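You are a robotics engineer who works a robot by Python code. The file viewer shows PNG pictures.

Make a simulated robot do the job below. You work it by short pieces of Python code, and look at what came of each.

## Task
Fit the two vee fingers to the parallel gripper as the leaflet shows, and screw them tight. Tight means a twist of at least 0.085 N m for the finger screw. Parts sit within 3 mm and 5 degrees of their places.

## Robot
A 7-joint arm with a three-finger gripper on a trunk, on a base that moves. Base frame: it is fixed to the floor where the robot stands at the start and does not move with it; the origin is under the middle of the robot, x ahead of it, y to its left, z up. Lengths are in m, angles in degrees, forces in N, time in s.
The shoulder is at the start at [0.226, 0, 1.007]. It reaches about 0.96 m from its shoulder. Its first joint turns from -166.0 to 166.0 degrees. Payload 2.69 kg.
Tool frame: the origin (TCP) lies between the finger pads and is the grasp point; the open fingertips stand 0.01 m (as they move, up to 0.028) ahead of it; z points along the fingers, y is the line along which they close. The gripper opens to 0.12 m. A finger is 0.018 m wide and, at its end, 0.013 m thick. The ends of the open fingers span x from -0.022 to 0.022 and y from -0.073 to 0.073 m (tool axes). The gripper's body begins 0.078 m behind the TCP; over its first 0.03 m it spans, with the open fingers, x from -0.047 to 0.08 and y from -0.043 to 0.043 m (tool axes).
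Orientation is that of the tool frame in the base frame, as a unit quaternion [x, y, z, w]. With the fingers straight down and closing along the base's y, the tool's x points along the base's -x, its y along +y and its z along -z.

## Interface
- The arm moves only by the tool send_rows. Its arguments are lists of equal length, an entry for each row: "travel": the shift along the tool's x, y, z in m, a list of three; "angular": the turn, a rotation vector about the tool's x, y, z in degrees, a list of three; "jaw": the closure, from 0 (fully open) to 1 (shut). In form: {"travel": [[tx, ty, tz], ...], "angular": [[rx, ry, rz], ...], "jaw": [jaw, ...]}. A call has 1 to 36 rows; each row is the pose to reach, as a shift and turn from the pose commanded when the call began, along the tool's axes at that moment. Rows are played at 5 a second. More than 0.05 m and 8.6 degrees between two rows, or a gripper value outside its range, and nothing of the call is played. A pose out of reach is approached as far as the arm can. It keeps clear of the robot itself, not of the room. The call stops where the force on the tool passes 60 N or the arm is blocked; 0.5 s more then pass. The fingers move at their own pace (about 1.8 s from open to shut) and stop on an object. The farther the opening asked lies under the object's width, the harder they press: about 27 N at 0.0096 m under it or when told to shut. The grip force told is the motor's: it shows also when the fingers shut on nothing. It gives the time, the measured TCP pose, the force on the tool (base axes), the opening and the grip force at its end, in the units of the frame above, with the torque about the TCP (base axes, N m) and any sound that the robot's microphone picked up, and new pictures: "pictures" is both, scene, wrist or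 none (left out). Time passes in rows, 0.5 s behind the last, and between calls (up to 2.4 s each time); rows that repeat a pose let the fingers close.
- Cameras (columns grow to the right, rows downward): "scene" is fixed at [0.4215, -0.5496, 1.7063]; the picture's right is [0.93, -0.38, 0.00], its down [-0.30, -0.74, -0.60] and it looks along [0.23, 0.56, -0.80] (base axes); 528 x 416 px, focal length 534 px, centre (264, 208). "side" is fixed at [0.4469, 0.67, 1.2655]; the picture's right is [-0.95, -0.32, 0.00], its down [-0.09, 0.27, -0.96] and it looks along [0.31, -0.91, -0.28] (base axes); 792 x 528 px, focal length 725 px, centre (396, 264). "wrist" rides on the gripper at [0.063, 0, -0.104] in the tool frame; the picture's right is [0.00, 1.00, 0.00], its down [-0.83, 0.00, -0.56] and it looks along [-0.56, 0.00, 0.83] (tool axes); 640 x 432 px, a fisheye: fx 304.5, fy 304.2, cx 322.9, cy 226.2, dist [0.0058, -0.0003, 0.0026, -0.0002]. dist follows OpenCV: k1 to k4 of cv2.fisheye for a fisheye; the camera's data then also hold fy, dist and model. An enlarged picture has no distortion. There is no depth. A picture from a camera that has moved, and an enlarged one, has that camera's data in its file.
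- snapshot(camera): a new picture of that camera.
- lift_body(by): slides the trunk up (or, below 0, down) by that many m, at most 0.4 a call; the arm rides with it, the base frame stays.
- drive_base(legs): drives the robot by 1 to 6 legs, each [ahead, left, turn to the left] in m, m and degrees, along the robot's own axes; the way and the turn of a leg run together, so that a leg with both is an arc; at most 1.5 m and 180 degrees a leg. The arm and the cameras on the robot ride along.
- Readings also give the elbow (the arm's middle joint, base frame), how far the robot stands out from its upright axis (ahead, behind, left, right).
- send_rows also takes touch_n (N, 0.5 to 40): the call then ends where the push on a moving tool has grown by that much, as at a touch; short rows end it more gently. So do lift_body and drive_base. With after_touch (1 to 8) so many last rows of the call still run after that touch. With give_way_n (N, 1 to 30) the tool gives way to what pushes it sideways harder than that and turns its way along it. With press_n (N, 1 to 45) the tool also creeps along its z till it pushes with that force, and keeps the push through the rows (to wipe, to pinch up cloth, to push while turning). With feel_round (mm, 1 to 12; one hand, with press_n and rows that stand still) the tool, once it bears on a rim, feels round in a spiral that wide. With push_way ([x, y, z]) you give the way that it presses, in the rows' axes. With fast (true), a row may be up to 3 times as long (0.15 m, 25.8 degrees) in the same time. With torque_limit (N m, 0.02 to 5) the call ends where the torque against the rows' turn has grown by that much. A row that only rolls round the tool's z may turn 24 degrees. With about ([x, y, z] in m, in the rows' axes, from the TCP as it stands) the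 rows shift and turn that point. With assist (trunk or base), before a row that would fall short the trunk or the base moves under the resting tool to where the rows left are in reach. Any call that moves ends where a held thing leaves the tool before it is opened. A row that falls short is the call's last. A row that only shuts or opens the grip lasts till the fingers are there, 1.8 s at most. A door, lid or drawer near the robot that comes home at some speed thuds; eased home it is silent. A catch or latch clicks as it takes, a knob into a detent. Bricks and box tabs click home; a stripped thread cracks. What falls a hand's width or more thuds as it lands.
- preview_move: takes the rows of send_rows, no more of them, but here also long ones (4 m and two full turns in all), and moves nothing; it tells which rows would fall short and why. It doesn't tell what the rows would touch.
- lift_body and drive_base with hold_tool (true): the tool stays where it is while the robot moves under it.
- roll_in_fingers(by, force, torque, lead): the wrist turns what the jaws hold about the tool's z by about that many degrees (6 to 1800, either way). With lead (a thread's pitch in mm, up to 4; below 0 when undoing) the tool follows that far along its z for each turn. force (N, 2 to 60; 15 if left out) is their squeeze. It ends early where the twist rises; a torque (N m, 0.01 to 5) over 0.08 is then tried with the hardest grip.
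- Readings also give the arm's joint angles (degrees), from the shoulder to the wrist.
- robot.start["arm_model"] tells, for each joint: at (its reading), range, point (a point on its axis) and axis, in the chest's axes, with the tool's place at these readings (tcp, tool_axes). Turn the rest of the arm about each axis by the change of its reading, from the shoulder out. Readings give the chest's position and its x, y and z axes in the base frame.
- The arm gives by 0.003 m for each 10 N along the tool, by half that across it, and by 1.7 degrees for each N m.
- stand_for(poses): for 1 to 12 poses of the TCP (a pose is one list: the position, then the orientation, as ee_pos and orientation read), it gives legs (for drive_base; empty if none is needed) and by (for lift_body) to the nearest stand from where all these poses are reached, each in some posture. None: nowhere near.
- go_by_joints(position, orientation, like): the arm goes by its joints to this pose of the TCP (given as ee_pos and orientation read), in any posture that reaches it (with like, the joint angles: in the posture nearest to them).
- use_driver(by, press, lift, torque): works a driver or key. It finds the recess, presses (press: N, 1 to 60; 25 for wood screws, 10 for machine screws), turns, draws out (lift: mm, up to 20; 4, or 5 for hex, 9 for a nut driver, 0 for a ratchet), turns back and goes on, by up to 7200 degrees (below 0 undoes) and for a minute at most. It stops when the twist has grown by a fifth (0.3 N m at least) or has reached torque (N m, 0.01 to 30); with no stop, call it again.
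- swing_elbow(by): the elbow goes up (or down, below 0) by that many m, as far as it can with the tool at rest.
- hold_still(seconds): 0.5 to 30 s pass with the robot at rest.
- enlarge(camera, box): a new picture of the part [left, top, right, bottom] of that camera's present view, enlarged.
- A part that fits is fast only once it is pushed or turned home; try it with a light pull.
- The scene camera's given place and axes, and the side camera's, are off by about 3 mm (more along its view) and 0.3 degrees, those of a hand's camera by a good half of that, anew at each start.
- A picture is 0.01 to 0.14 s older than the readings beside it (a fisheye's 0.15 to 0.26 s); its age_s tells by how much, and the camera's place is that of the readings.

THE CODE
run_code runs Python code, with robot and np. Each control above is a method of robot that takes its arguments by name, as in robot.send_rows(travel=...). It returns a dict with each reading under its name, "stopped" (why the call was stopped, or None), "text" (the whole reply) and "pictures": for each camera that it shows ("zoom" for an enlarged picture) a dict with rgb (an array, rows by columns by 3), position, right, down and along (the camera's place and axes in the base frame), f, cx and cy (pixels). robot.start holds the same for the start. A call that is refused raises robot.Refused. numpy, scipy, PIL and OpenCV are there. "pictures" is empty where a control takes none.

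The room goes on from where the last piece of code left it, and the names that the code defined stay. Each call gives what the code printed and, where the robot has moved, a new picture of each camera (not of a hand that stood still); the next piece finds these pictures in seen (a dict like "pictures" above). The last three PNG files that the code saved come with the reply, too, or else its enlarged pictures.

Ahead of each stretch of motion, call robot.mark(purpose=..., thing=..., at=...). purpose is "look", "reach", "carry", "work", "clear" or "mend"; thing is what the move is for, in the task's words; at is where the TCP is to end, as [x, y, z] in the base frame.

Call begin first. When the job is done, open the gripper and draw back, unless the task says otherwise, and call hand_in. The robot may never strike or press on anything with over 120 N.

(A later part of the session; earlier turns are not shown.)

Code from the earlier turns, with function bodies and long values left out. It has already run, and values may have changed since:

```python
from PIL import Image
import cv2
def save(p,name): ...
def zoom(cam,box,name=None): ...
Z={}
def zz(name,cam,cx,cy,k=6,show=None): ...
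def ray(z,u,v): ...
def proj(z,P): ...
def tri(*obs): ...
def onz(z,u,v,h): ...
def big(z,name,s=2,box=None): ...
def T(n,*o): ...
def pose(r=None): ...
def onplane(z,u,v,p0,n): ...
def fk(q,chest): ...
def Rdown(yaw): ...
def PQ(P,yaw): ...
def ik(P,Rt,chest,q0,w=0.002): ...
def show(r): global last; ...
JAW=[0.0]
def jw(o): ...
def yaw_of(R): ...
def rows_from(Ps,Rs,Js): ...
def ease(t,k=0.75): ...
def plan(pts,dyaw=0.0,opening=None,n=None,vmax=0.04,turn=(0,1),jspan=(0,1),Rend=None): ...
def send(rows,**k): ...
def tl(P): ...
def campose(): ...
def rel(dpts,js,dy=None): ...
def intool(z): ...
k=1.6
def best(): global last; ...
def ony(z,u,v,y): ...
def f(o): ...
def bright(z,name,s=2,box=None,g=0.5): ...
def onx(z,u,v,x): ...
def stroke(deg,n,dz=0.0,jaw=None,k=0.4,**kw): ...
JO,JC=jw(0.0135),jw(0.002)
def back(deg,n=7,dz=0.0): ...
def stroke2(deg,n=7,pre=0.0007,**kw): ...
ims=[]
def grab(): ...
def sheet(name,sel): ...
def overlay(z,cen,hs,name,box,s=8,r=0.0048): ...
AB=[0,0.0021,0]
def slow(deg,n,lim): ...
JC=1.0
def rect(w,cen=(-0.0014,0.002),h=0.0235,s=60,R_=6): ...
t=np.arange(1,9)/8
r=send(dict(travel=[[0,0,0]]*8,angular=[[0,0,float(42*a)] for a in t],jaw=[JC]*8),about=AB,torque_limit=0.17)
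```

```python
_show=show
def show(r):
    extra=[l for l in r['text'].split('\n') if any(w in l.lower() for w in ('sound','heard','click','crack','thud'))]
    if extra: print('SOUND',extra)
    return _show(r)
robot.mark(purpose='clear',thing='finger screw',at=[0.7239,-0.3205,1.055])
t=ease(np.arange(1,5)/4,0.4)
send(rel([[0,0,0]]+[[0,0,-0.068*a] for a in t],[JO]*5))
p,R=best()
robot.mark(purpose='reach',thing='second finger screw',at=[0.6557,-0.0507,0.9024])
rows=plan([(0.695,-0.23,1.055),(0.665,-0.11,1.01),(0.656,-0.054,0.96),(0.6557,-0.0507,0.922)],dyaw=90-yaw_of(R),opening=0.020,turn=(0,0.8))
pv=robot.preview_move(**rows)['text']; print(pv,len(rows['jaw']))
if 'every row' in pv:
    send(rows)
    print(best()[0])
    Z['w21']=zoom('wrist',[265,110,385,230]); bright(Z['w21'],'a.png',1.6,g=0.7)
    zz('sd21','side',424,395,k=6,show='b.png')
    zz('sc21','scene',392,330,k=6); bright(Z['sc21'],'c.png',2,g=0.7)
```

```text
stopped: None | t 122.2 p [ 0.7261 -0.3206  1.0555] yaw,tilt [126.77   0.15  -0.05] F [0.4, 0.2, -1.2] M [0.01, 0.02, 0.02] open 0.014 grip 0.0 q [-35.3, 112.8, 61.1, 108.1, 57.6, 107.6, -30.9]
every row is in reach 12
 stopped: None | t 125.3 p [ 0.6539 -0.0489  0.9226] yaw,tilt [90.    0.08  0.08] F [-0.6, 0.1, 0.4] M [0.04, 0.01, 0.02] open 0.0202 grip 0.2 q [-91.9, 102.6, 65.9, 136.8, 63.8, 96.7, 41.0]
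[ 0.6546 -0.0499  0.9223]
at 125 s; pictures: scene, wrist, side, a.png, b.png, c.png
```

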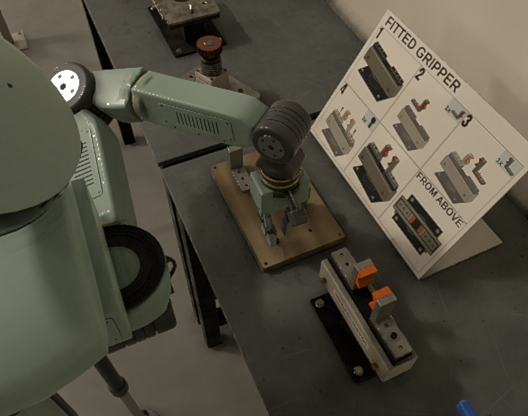

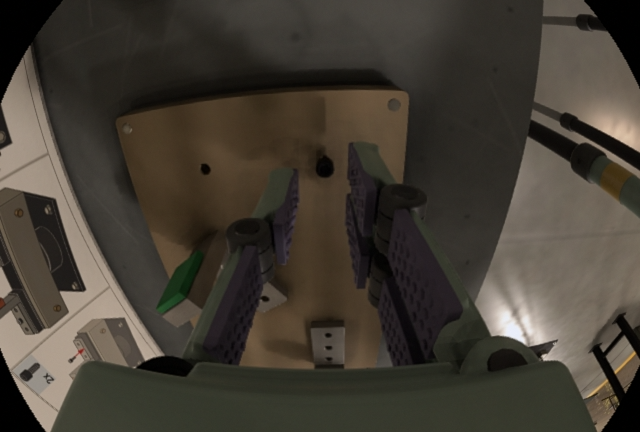

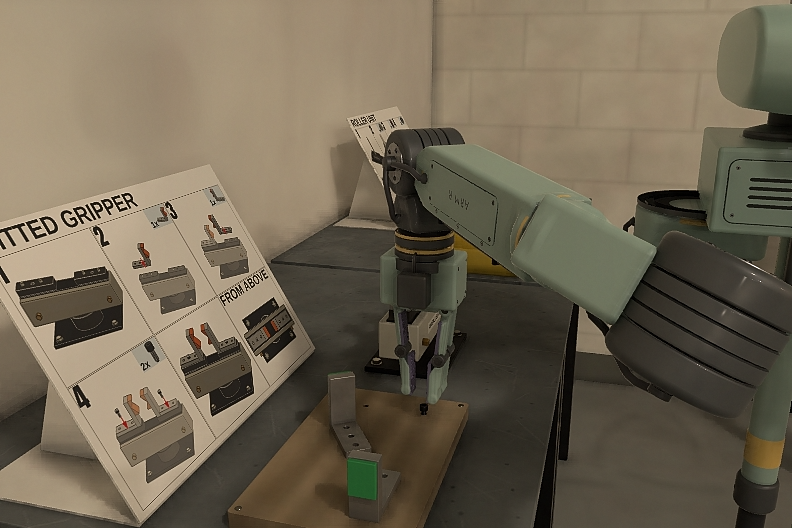

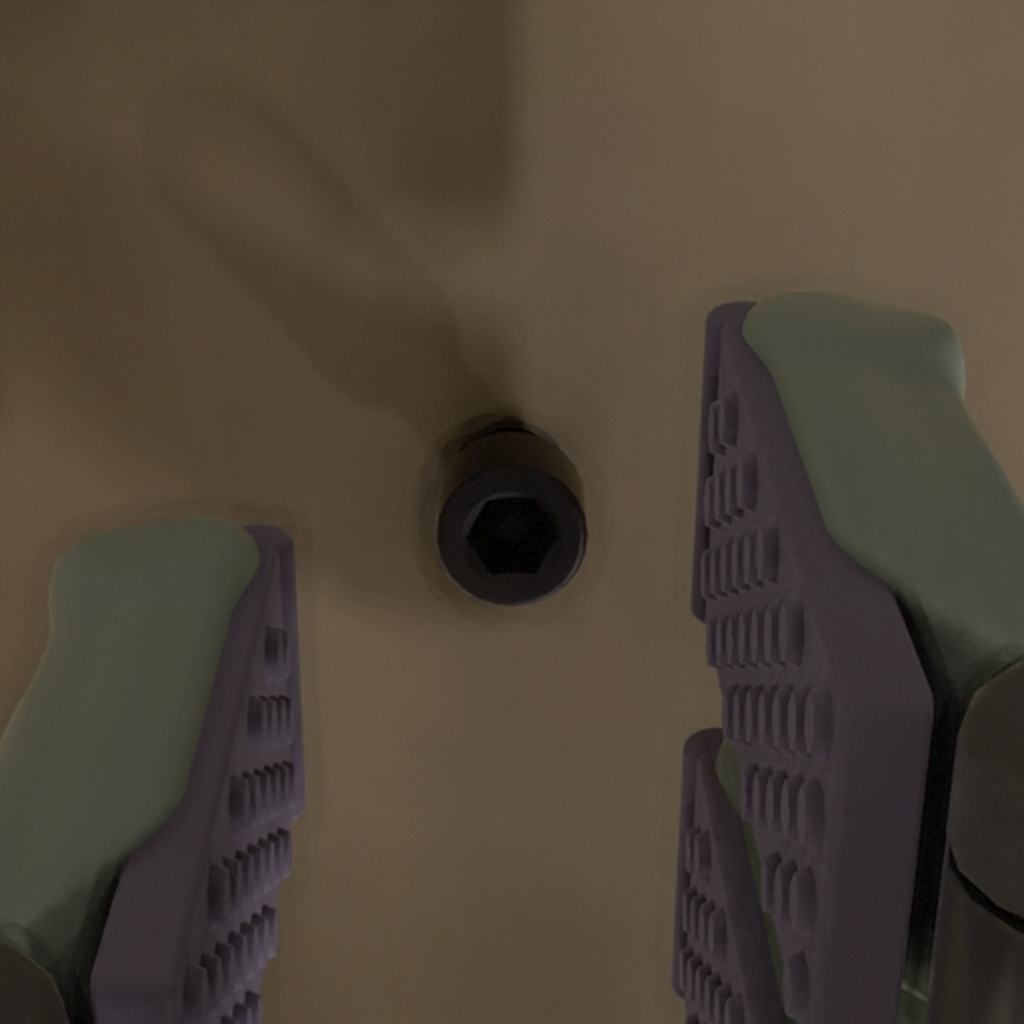

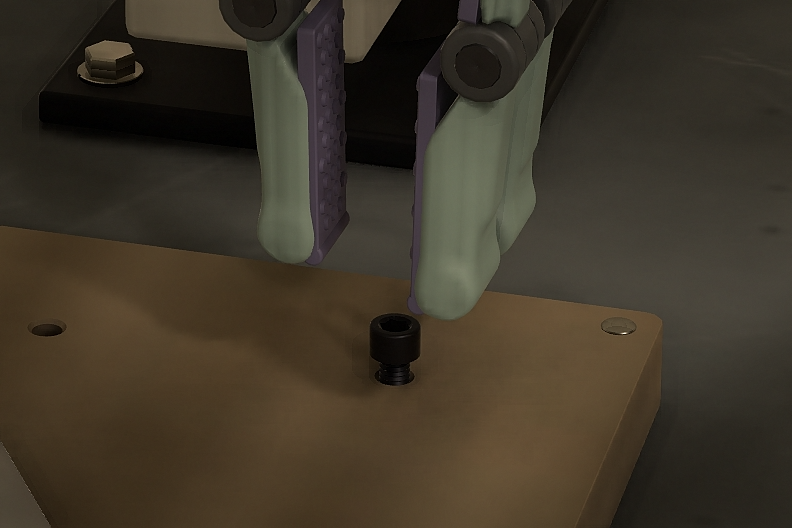

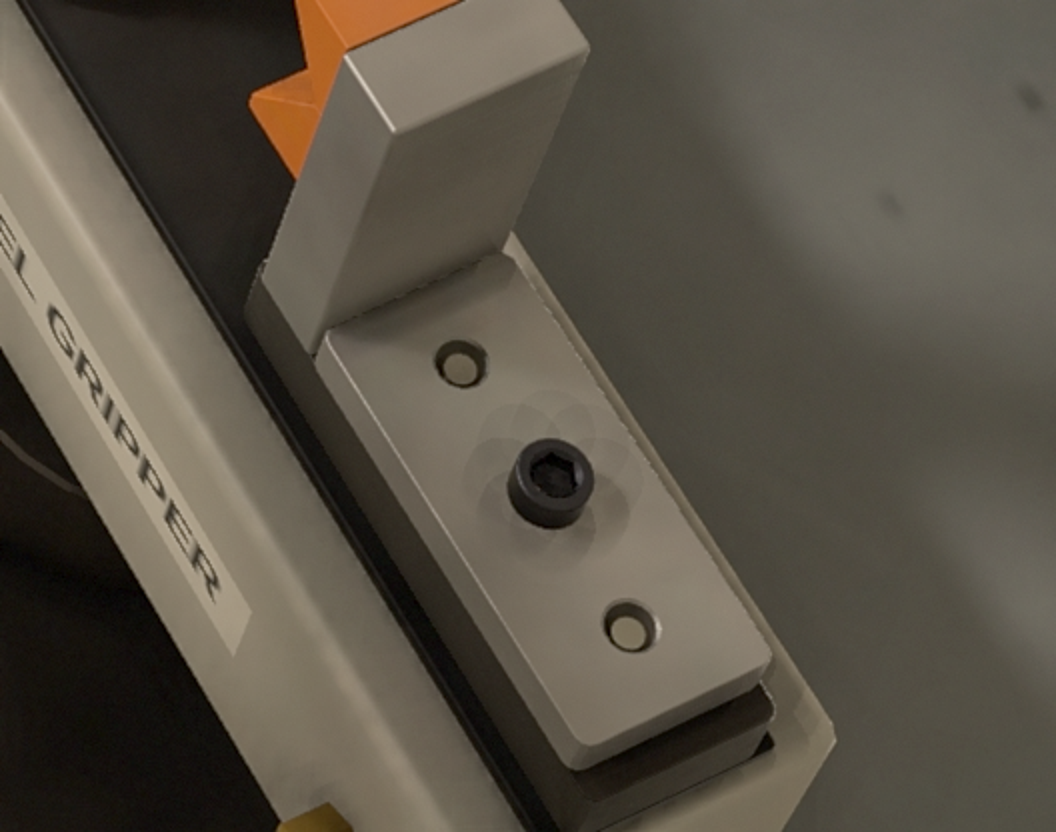

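```python
Wt=intool(Z['w21']); hd=onz(Wt,512/k,537.5/k,0.0429); print(hd)
dv=hd-np.array([-0.0014,0.0019,0.0231]); print(dv)
j0=JAW[0]
pts=[[dv[0]*.6,dv[1]*.6,0.004],[dv[0],dv[1],0.011],[dv[0],dv[1],0.017],list(dv)]
send(rel(pts+[pts[-1]]*1,[j0,j0,j0,j0,1.0]))
print(best()[0])
Z['w22']=zoom('wrist',[275,130,375,230]); bright(Z['w22'],'a.png',1.6,g=0.6)
zz('sd22','side',424,395,k=6,show='b.png')
```

```text
[-0.      0.0016  0.0429]
[ 0.0014 -0.0003  0.0198]
 stopped: None | t 127.2 p [ 0.6562 -0.0518  0.9011] yaw,tilt [90.    0.08  0.08] F [0.8, -1.1, -0.8] M [-0.01, 0.0, 0.05] open 0.0064 grip 26.9 q [-91.8, 101.4, 69.0, 138.4, 66.7, 95.1, 40.4]
[ 0.6555 -0.0518  0.9011]
at 127 s; pictures: scene, wrist, side, a.png, b.png
```

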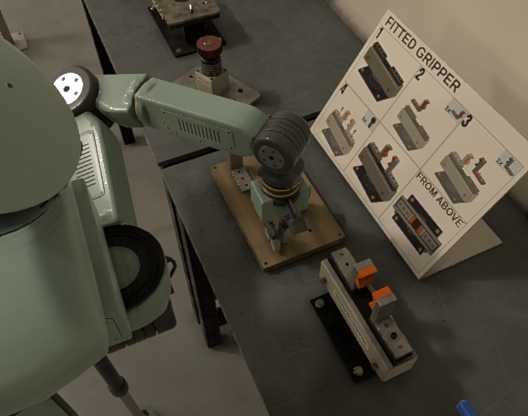

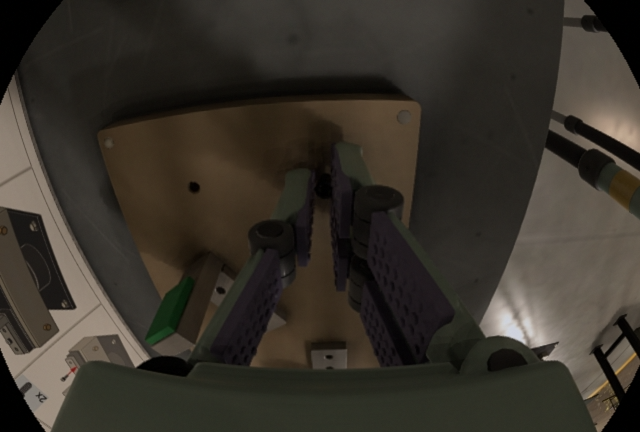

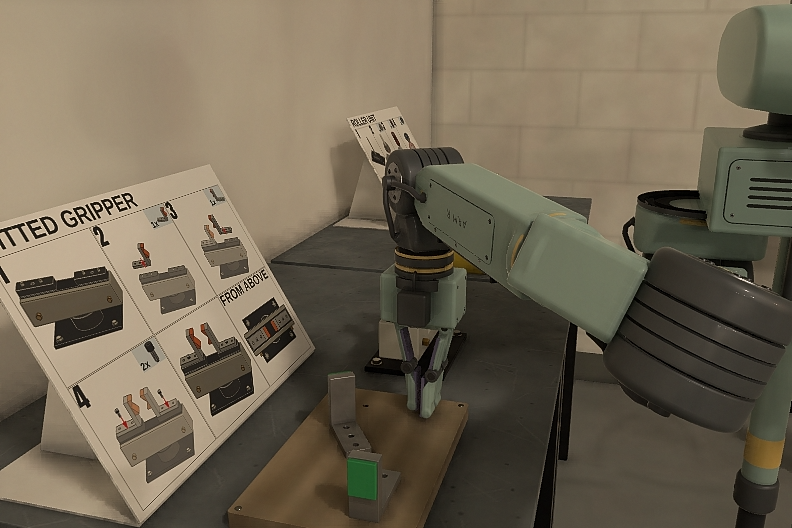

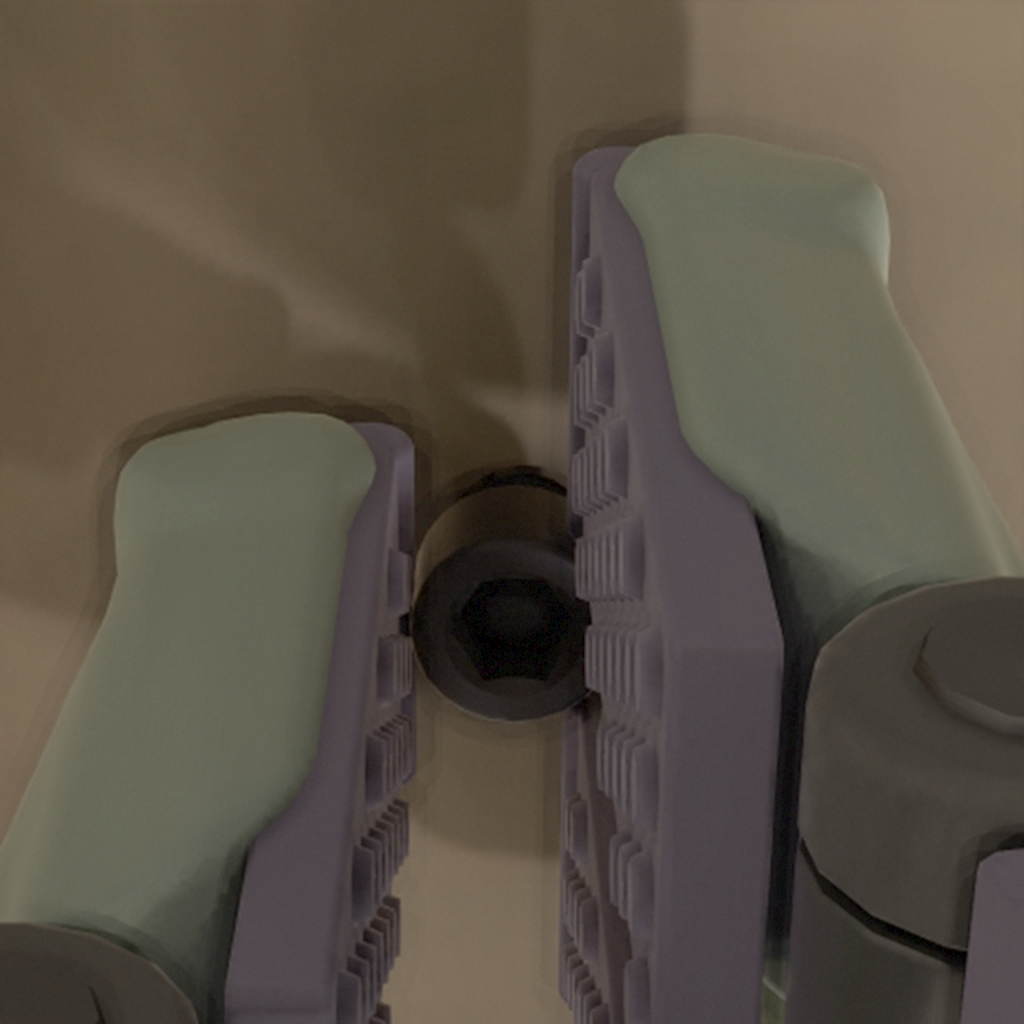

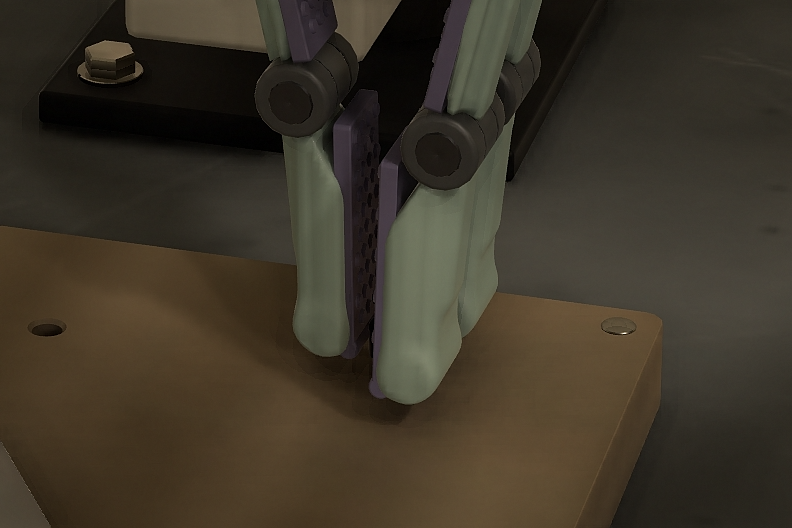

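```python
p,R=pose()
robot.mark(purpose='carry',thing='second finger screw',at=[0.7203,-0.1853,0.991])
tgt=np.array([0.7203,-0.1853,1.018])
rows=plan([p+[0,0,0.03],p+[0.005,-0.01,0.08],(0.69,-0.12,1.033),(0.717,-0.178,1.034),tgt],dyaw=0,n=13)
pv=robot.preview_move(**rows)['text']; print(pv); print(np.array([p+R.apply(x) for x in rows['travel']]))
if 'every row' in pv:
    send(rows)
    print(best()[0])
    Z['w23']=zoom('wrist',[275,120,375,220]); bright(Z['w23'],'a.png',1.6,g=0.55)
    zz('sd23','side',405,285,k=6); bright(Z['sd23'],'b.png',1.5,g=0.7)
    zz('sc23','scene',350,262,k=6); bright(Z['sc23'],'c.png',2,g=0.7)
```

```text
every row is in reach
[[ 0.6555 -0.0518  0.9091]
 [ 0.6555 -0.0518  0.9227]
 [ 0.6558 -0.0523  0.9409]
 [ 0.6576 -0.0561  0.9624]
 [ 0.6614 -0.0636  0.9853]
 [ 0.6685 -0.0774  1.006 ]
 [ 0.6777 -0.0954  1.0229]
 [ 0.6884 -0.1167  1.0327]
 [ 0.6989 -0.1388  1.0335]
 [ 0.7081 -0.1586  1.0338]
 [ 0.7157 -0.1752  1.034 ]
 [ 0.7193 -0.1831  1.0256]
 [ 0.7203 -0.1853  1.018 ]]
 stopped: None | t 130.1 p [ 0.72   -0.1848  1.0183] yaw,tilt [90.    0.08  0.08] F [1.2, 0.2, 0.1] M [-0.02, -0.03, -0.01] open 0.0056 grip 26.2 q [-63.7, 114.7, 62.0, 119.7, 54.3, 99.6, 24.8]
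[ 0.7201 -0.1855  1.0187]
at 130 s; pictures: scene, wrist, side, a.png, b.png, c.png
```

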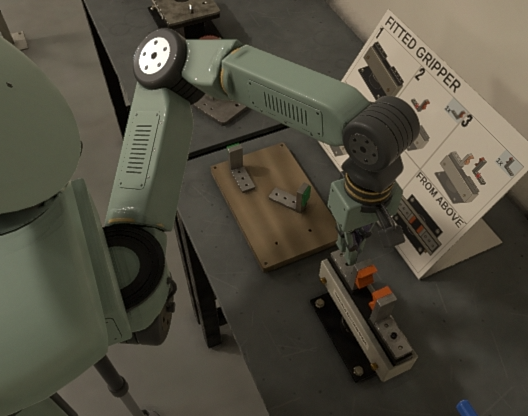

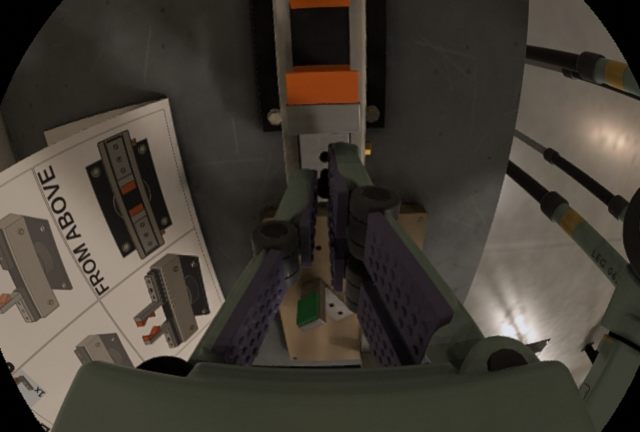

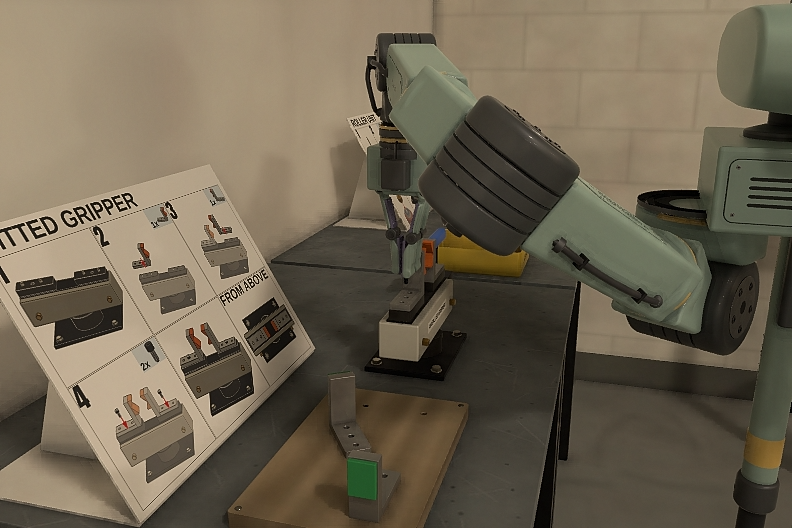

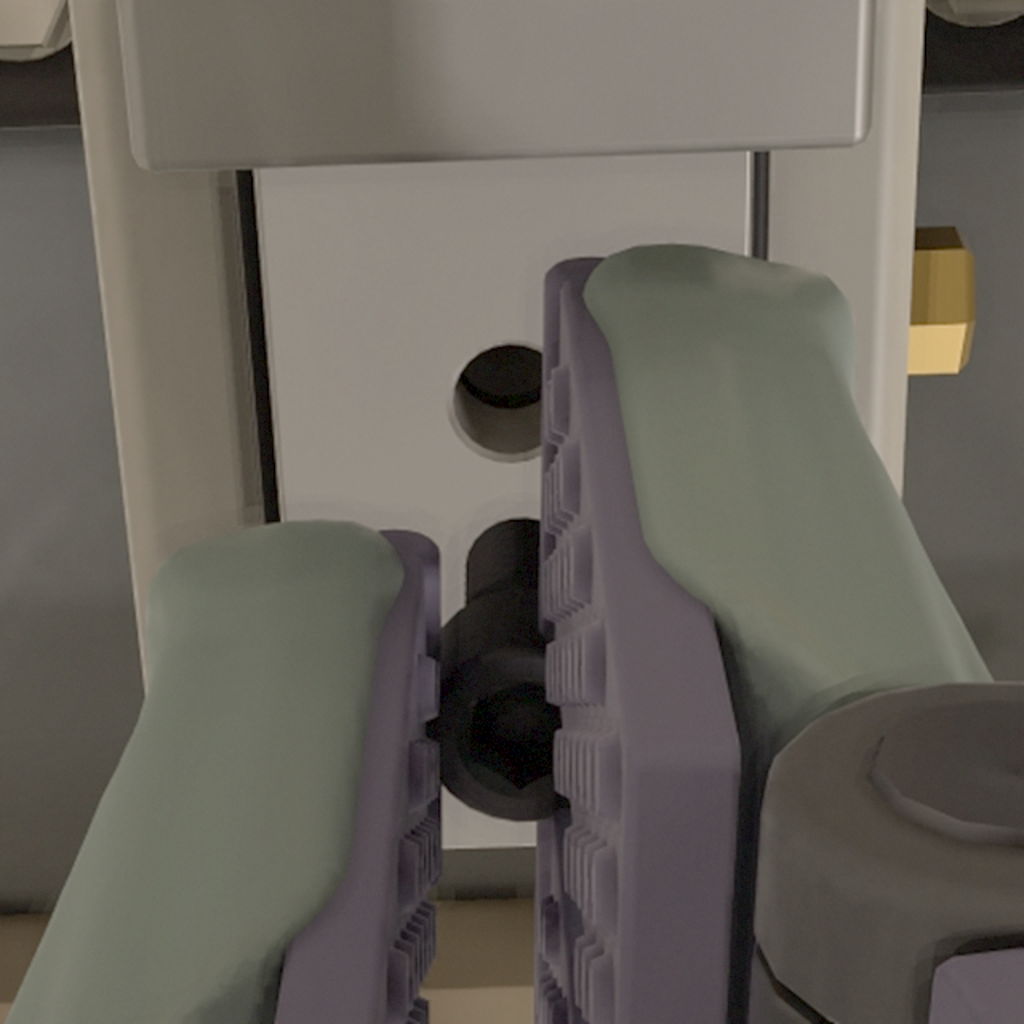

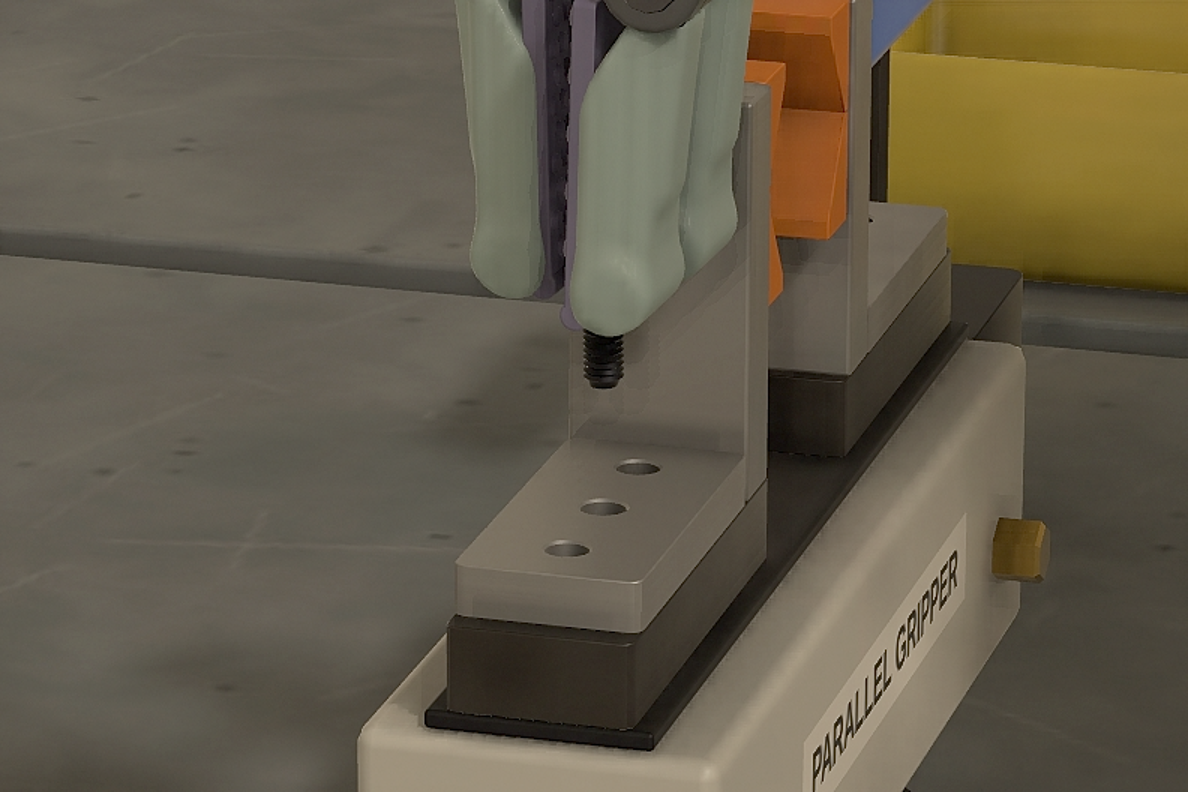

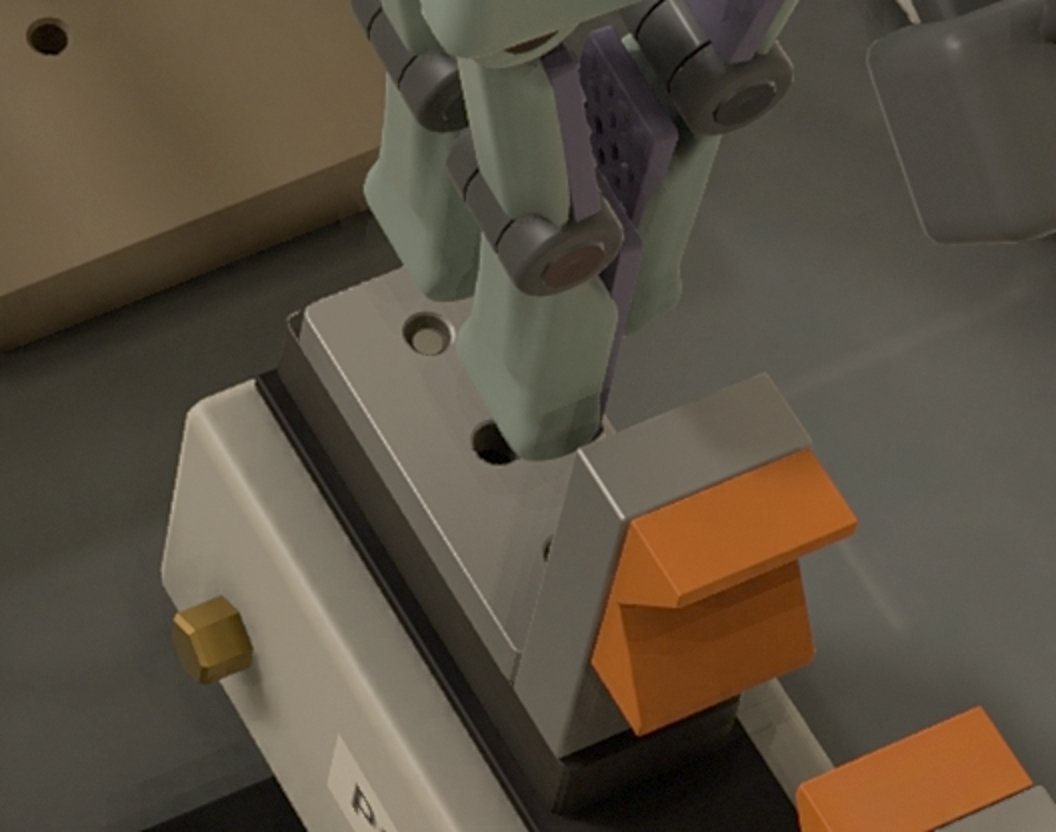

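```python
Wt=intool(Z['w23']); S=Z['sd23']
h1=np.array([0.7194,-0.1836,0.958])
tip=onplane(S,603/1.5,384/1.5,h1,np.array([0,1.,0])); hs=onplane(S,603/1.5,507/1.5,h1,np.array([0,1.,0])); print(tip,hs,tip-hs)
for h in (0.0595,0.0605,0.0615): print(h,onz(Wt,510/k,401/k,h))
print('head',onz(Wt,523/k,730/k,0.0228),'tip edge',onx(Wt,523/k,518/k,0.0014), onz(Wt,523/k,518/k,0.040))
```

```text
[ 0.72   -0.1836  0.9768] [ 0.72   -0.1836  0.9581] [0.0001 0.     0.0187]
0.0595 [0.001  0.0015 0.0595]
0.0605 [0.0006 0.0016 0.0605]
0.0615 [0.0002 0.0016 0.0615]
head [-0.0015  0.002   0.0228] tip edge [0.0014 0.0021 0.0415] [0.002  0.0021 0.04  ]
at 130 s; pictures: none, as the robot has not moved
```

```python
zs=[0.004,0.009,0.014,0.0175,0.020,0.0225,0.025,0.027,0.0285,0.030,0.0315]
ss=[0.5,1,1,1,1,1,1,1,1,1,1]
r=send(rel([[0.0018*s,-0.0005*s,z] for z,s in zip(zs,ss)],[JAW[0]]*len(zs)),touch_n=3)
print(best()[0])
Z['w24']=zoom('wrist',[275,130,375,230]); bright(Z['w24'],'a.png',1.6,g=0.55)
zz('sd24','side',405,285,k=6); bright(Z['sd24'],'b.png',1.5,g=0.7)
def pure(deg,n):
    t=ease(np.arange(1,n+1)/n,0.3); return dict(travel=[[0,0,0]]*n,angular=[[0,0,float(deg*a)] for a in t],jaw=[JC]*n)
print(r['text'])
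```

```text
time_s: 132.0 stopped: stopped in row 7: the force on the tool changed by as much as was asked; the commanded pose now lies on the row's line, as far along as the tool got | t 132.0 p [ 0.7205 -0.187   0.9985] yaw,tilt [90.    0.08  0.08] F [1.2, -0.3, -0.9] M [0.03, -0.02, 0.01] open 0.0056 grip 25.9 q [-63.6, 113.6, 63.9, 121.7, 56.1, 97.8, 24.1]
[ 0.7203 -0.1865  0.9987]
time_s: 132.0
ee_pos: [0.7205, -0.187, 0.9985]
orientation: [-0.707, 0.707, 0.001, 0.0]
ft_force: [1.2, -0.3, -0.9]
moment: [0.03, -0.02, 0.01]
opening: 0.0056
grip_force: 25.9
joint angles: [-63.6, 113.6, 63.9, 121.7, 56.1, 97.8, 24.1]
elbow: [0.5485, 0.1236, 1.1665]
joints allow a turn about the tool's z of: [150.0, -40.0]
trunk travel left (down, up): [-0.586, 0.027]
robot x, y, heading: [0.1518, -0.1513, 0.2]
stands out: [0.617, 0.306, 0.343, 0.306]
chest position: [0.278, -0.1516, 1.009]
chest axes: [[1.0, -0.0001, -0.0001], [0.0001, 1.0, 0.0], [0.0001, 0.0, 1.0]]
stopped in row 7: the force on the tool changed by as much as was asked; the commanded pose now lies on the row's line, as far along as the tool got
at 132 s; pictures: scene, wrist, side, a.png, b.png
```

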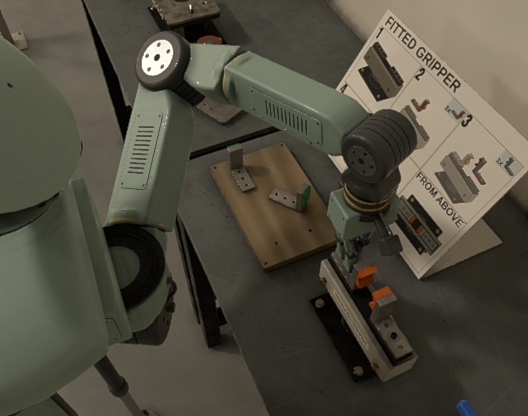

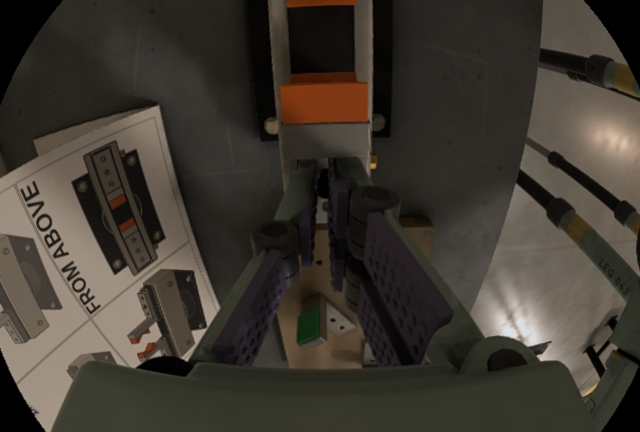

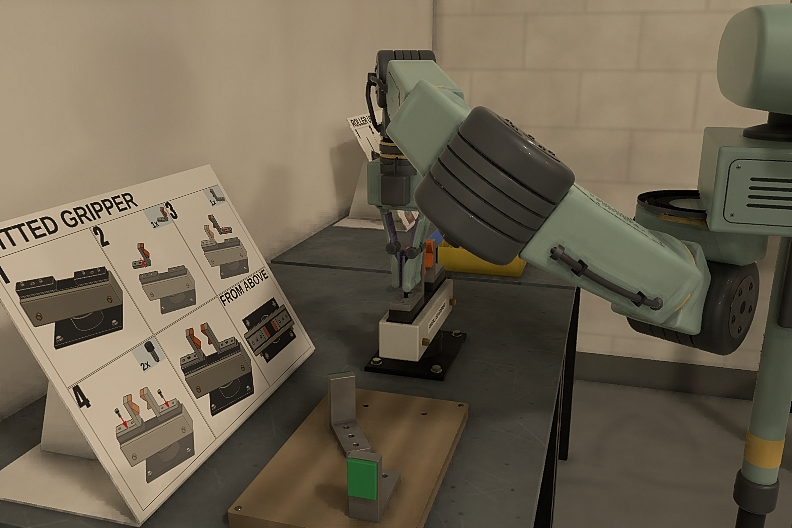

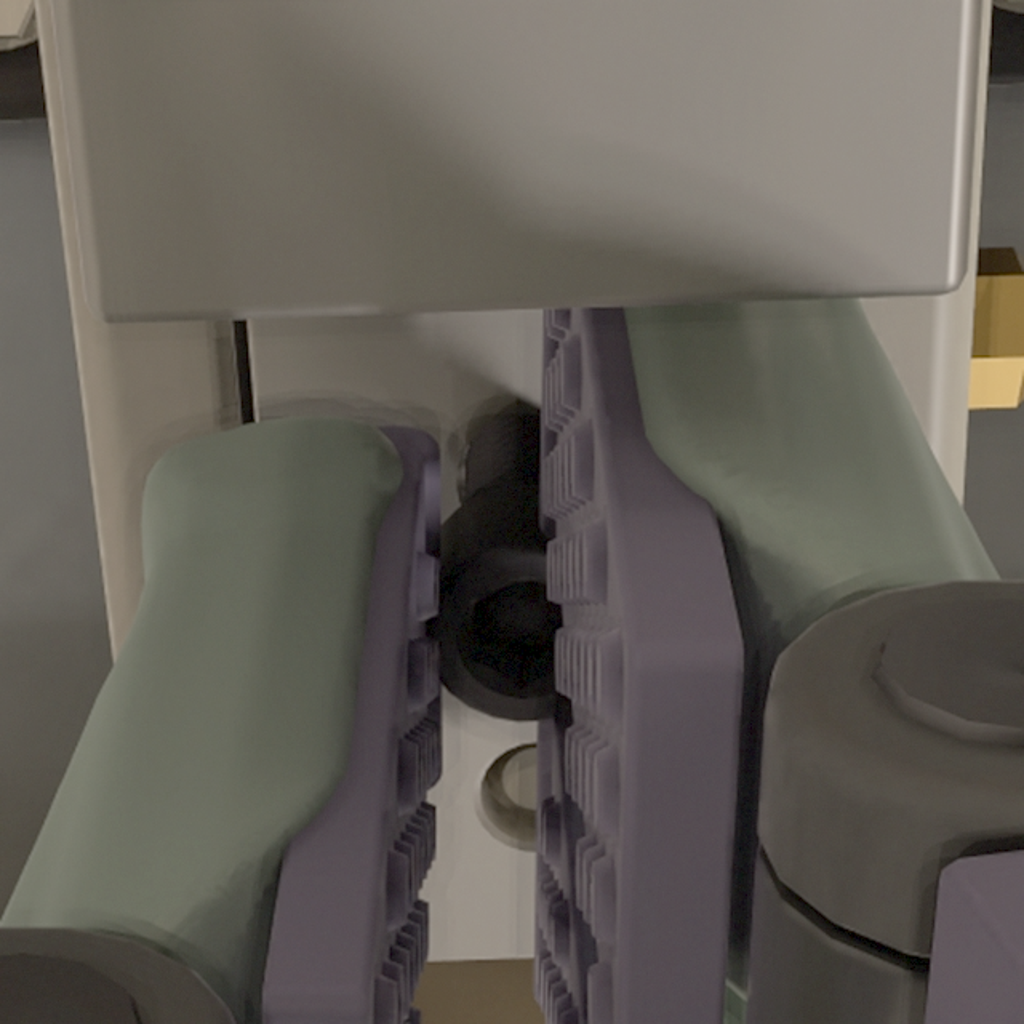

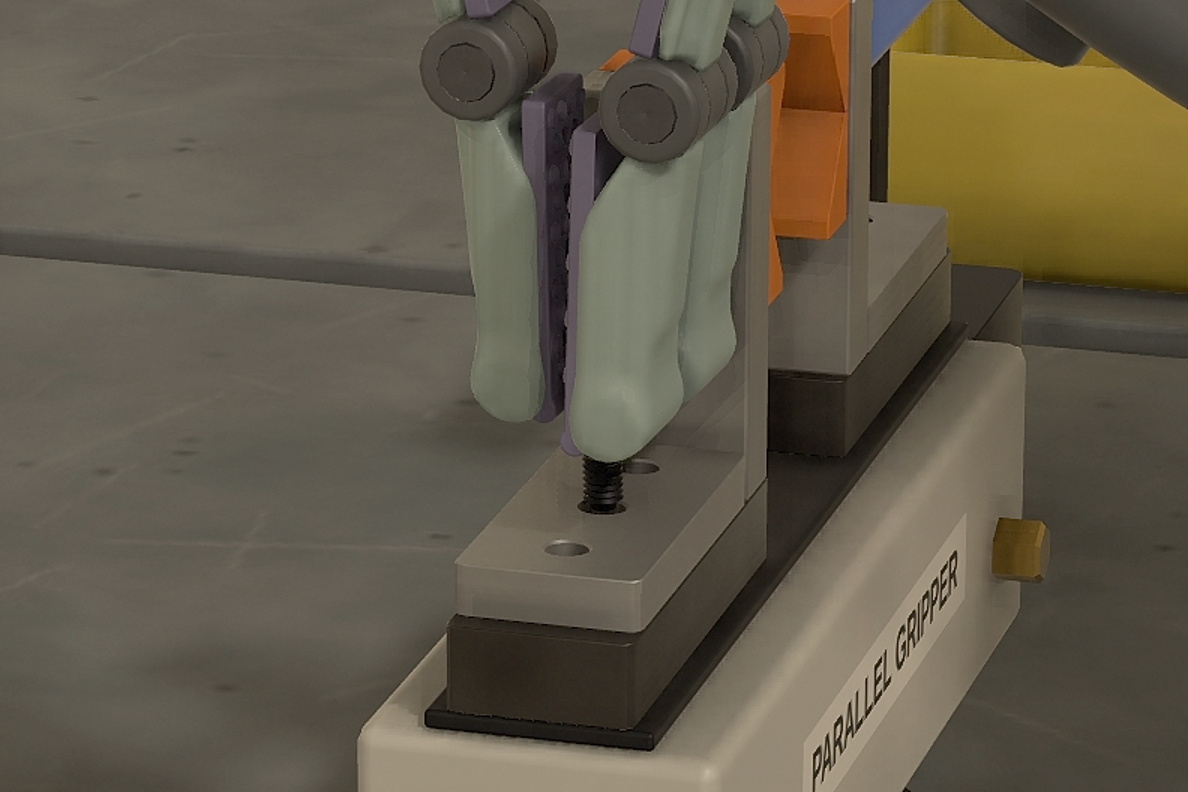

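```python
Z['w24b']=zoom('wrist',[300,155,350,215]); bright(Z['w24b'],'a.png',1.6,g=0.45)
bright(Z['sd24'],'b.png',10,box=(370,295,450,355),g=0.55)
Wt=intool(Z['w24'])
for h in (0.040,0.041):
    a=onz(Wt,537/k,796/k,h); print(h,'outer',a,'-> mid',a+0.019*np.array([np.cos(np.radians(2.2)),-np.sin(np.radians(2.2)),0]), 'left edge',onz(Wt,457/k,470/k,h))
print('head',onz(Wt,523/k,628/k,0.0223),'tip edge',onz(Wt,523/k,405/k,0.040))
```

```text
0.04 outer [-0.0207  0.0031  0.04  ] -> mid [-0.0017  0.0024  0.04  ] left edge [-0.0011 -0.0013  0.04  ]
0.041 outer [-0.0213  0.0032  0.041 ] -> mid [-0.0023  0.0024  0.041 ] left edge [-0.0016 -0.0013  0.041 ]
head [-0.0013  0.002   0.0223] tip edge [0.0025 0.0021 0.04  ]
at 132 s; pictures: a.png, b.png
```

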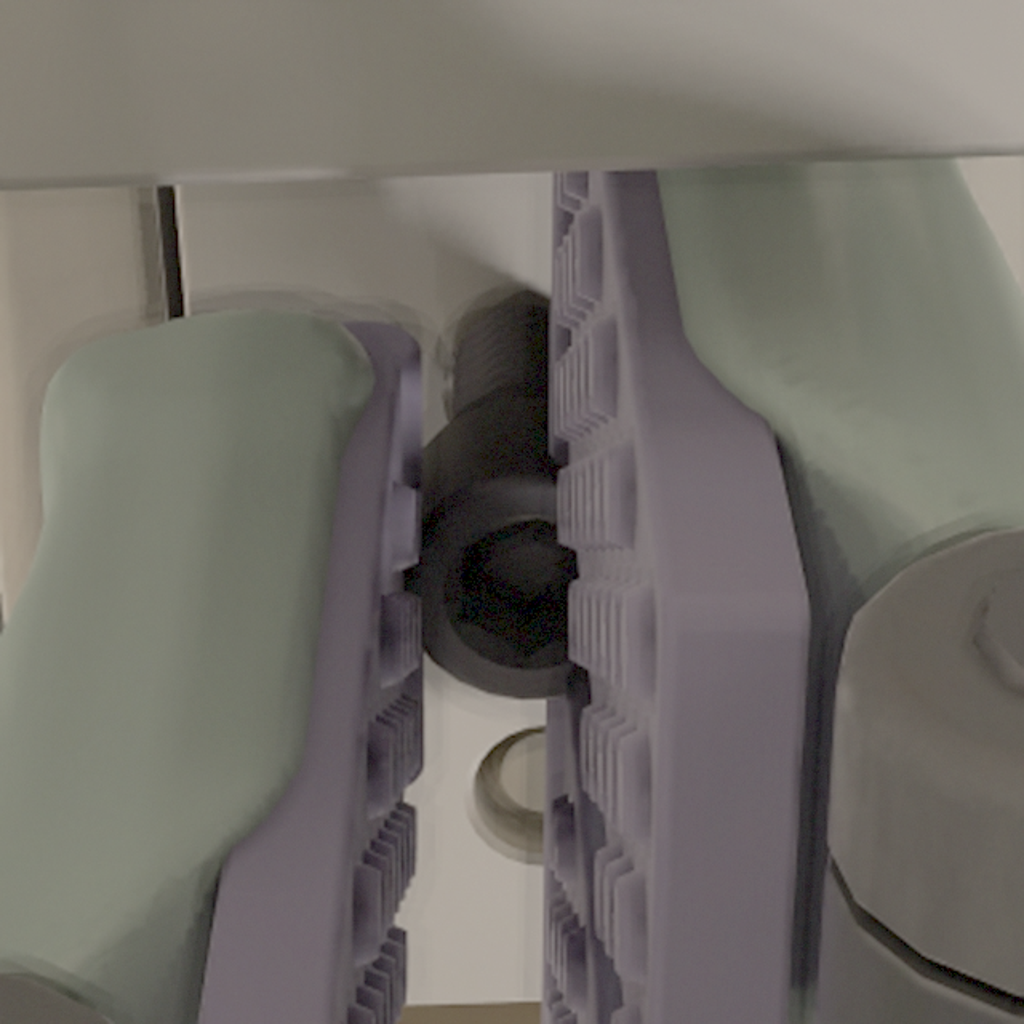

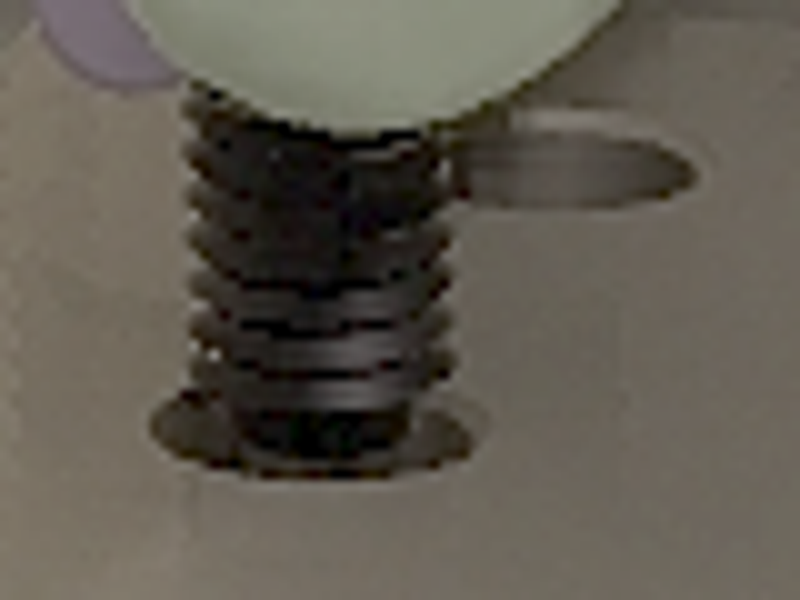

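```python
zs=[-0.0002,0.001,0.003,0.005,0.007,0.0085,0.010,0.0115]
r=send(rel([[-0.0014,0.0003,z] for z in zs],[JAW[0]]*len(zs)),touch_n=4)
print(best()[0])
Z['w25']=zoom('wrist',[300,155,350,215]); bright(Z['w25'],'a.png',1.6,g=0.45)
zz('sd25','side',405,285,k=6); bright(Z['sd25'],'b.png',1.5,g=0.7)
```

```text
time_s: 134.0 stopped: stopped in row 8: the force on the tool changed by as much as was asked; the commanded pose now lies on the row's line, as far along as the tool got | t 134.0 p [ 0.7198 -0.187   0.9904] yaw,tilt [90.    0.16 -0.  ] F [-0.7, -2.6, -0.2] M [-0.03, 0.02, -0.01] open 0.0054 grip 25.6 q [-63.8, 113.0, 64.6, 122.5, 56.7, 97.2, 24.0]
[ 0.7198 -0.1863  0.9913]
at 134 s; pictures: scene, wrist, side, a.png, b.png
```

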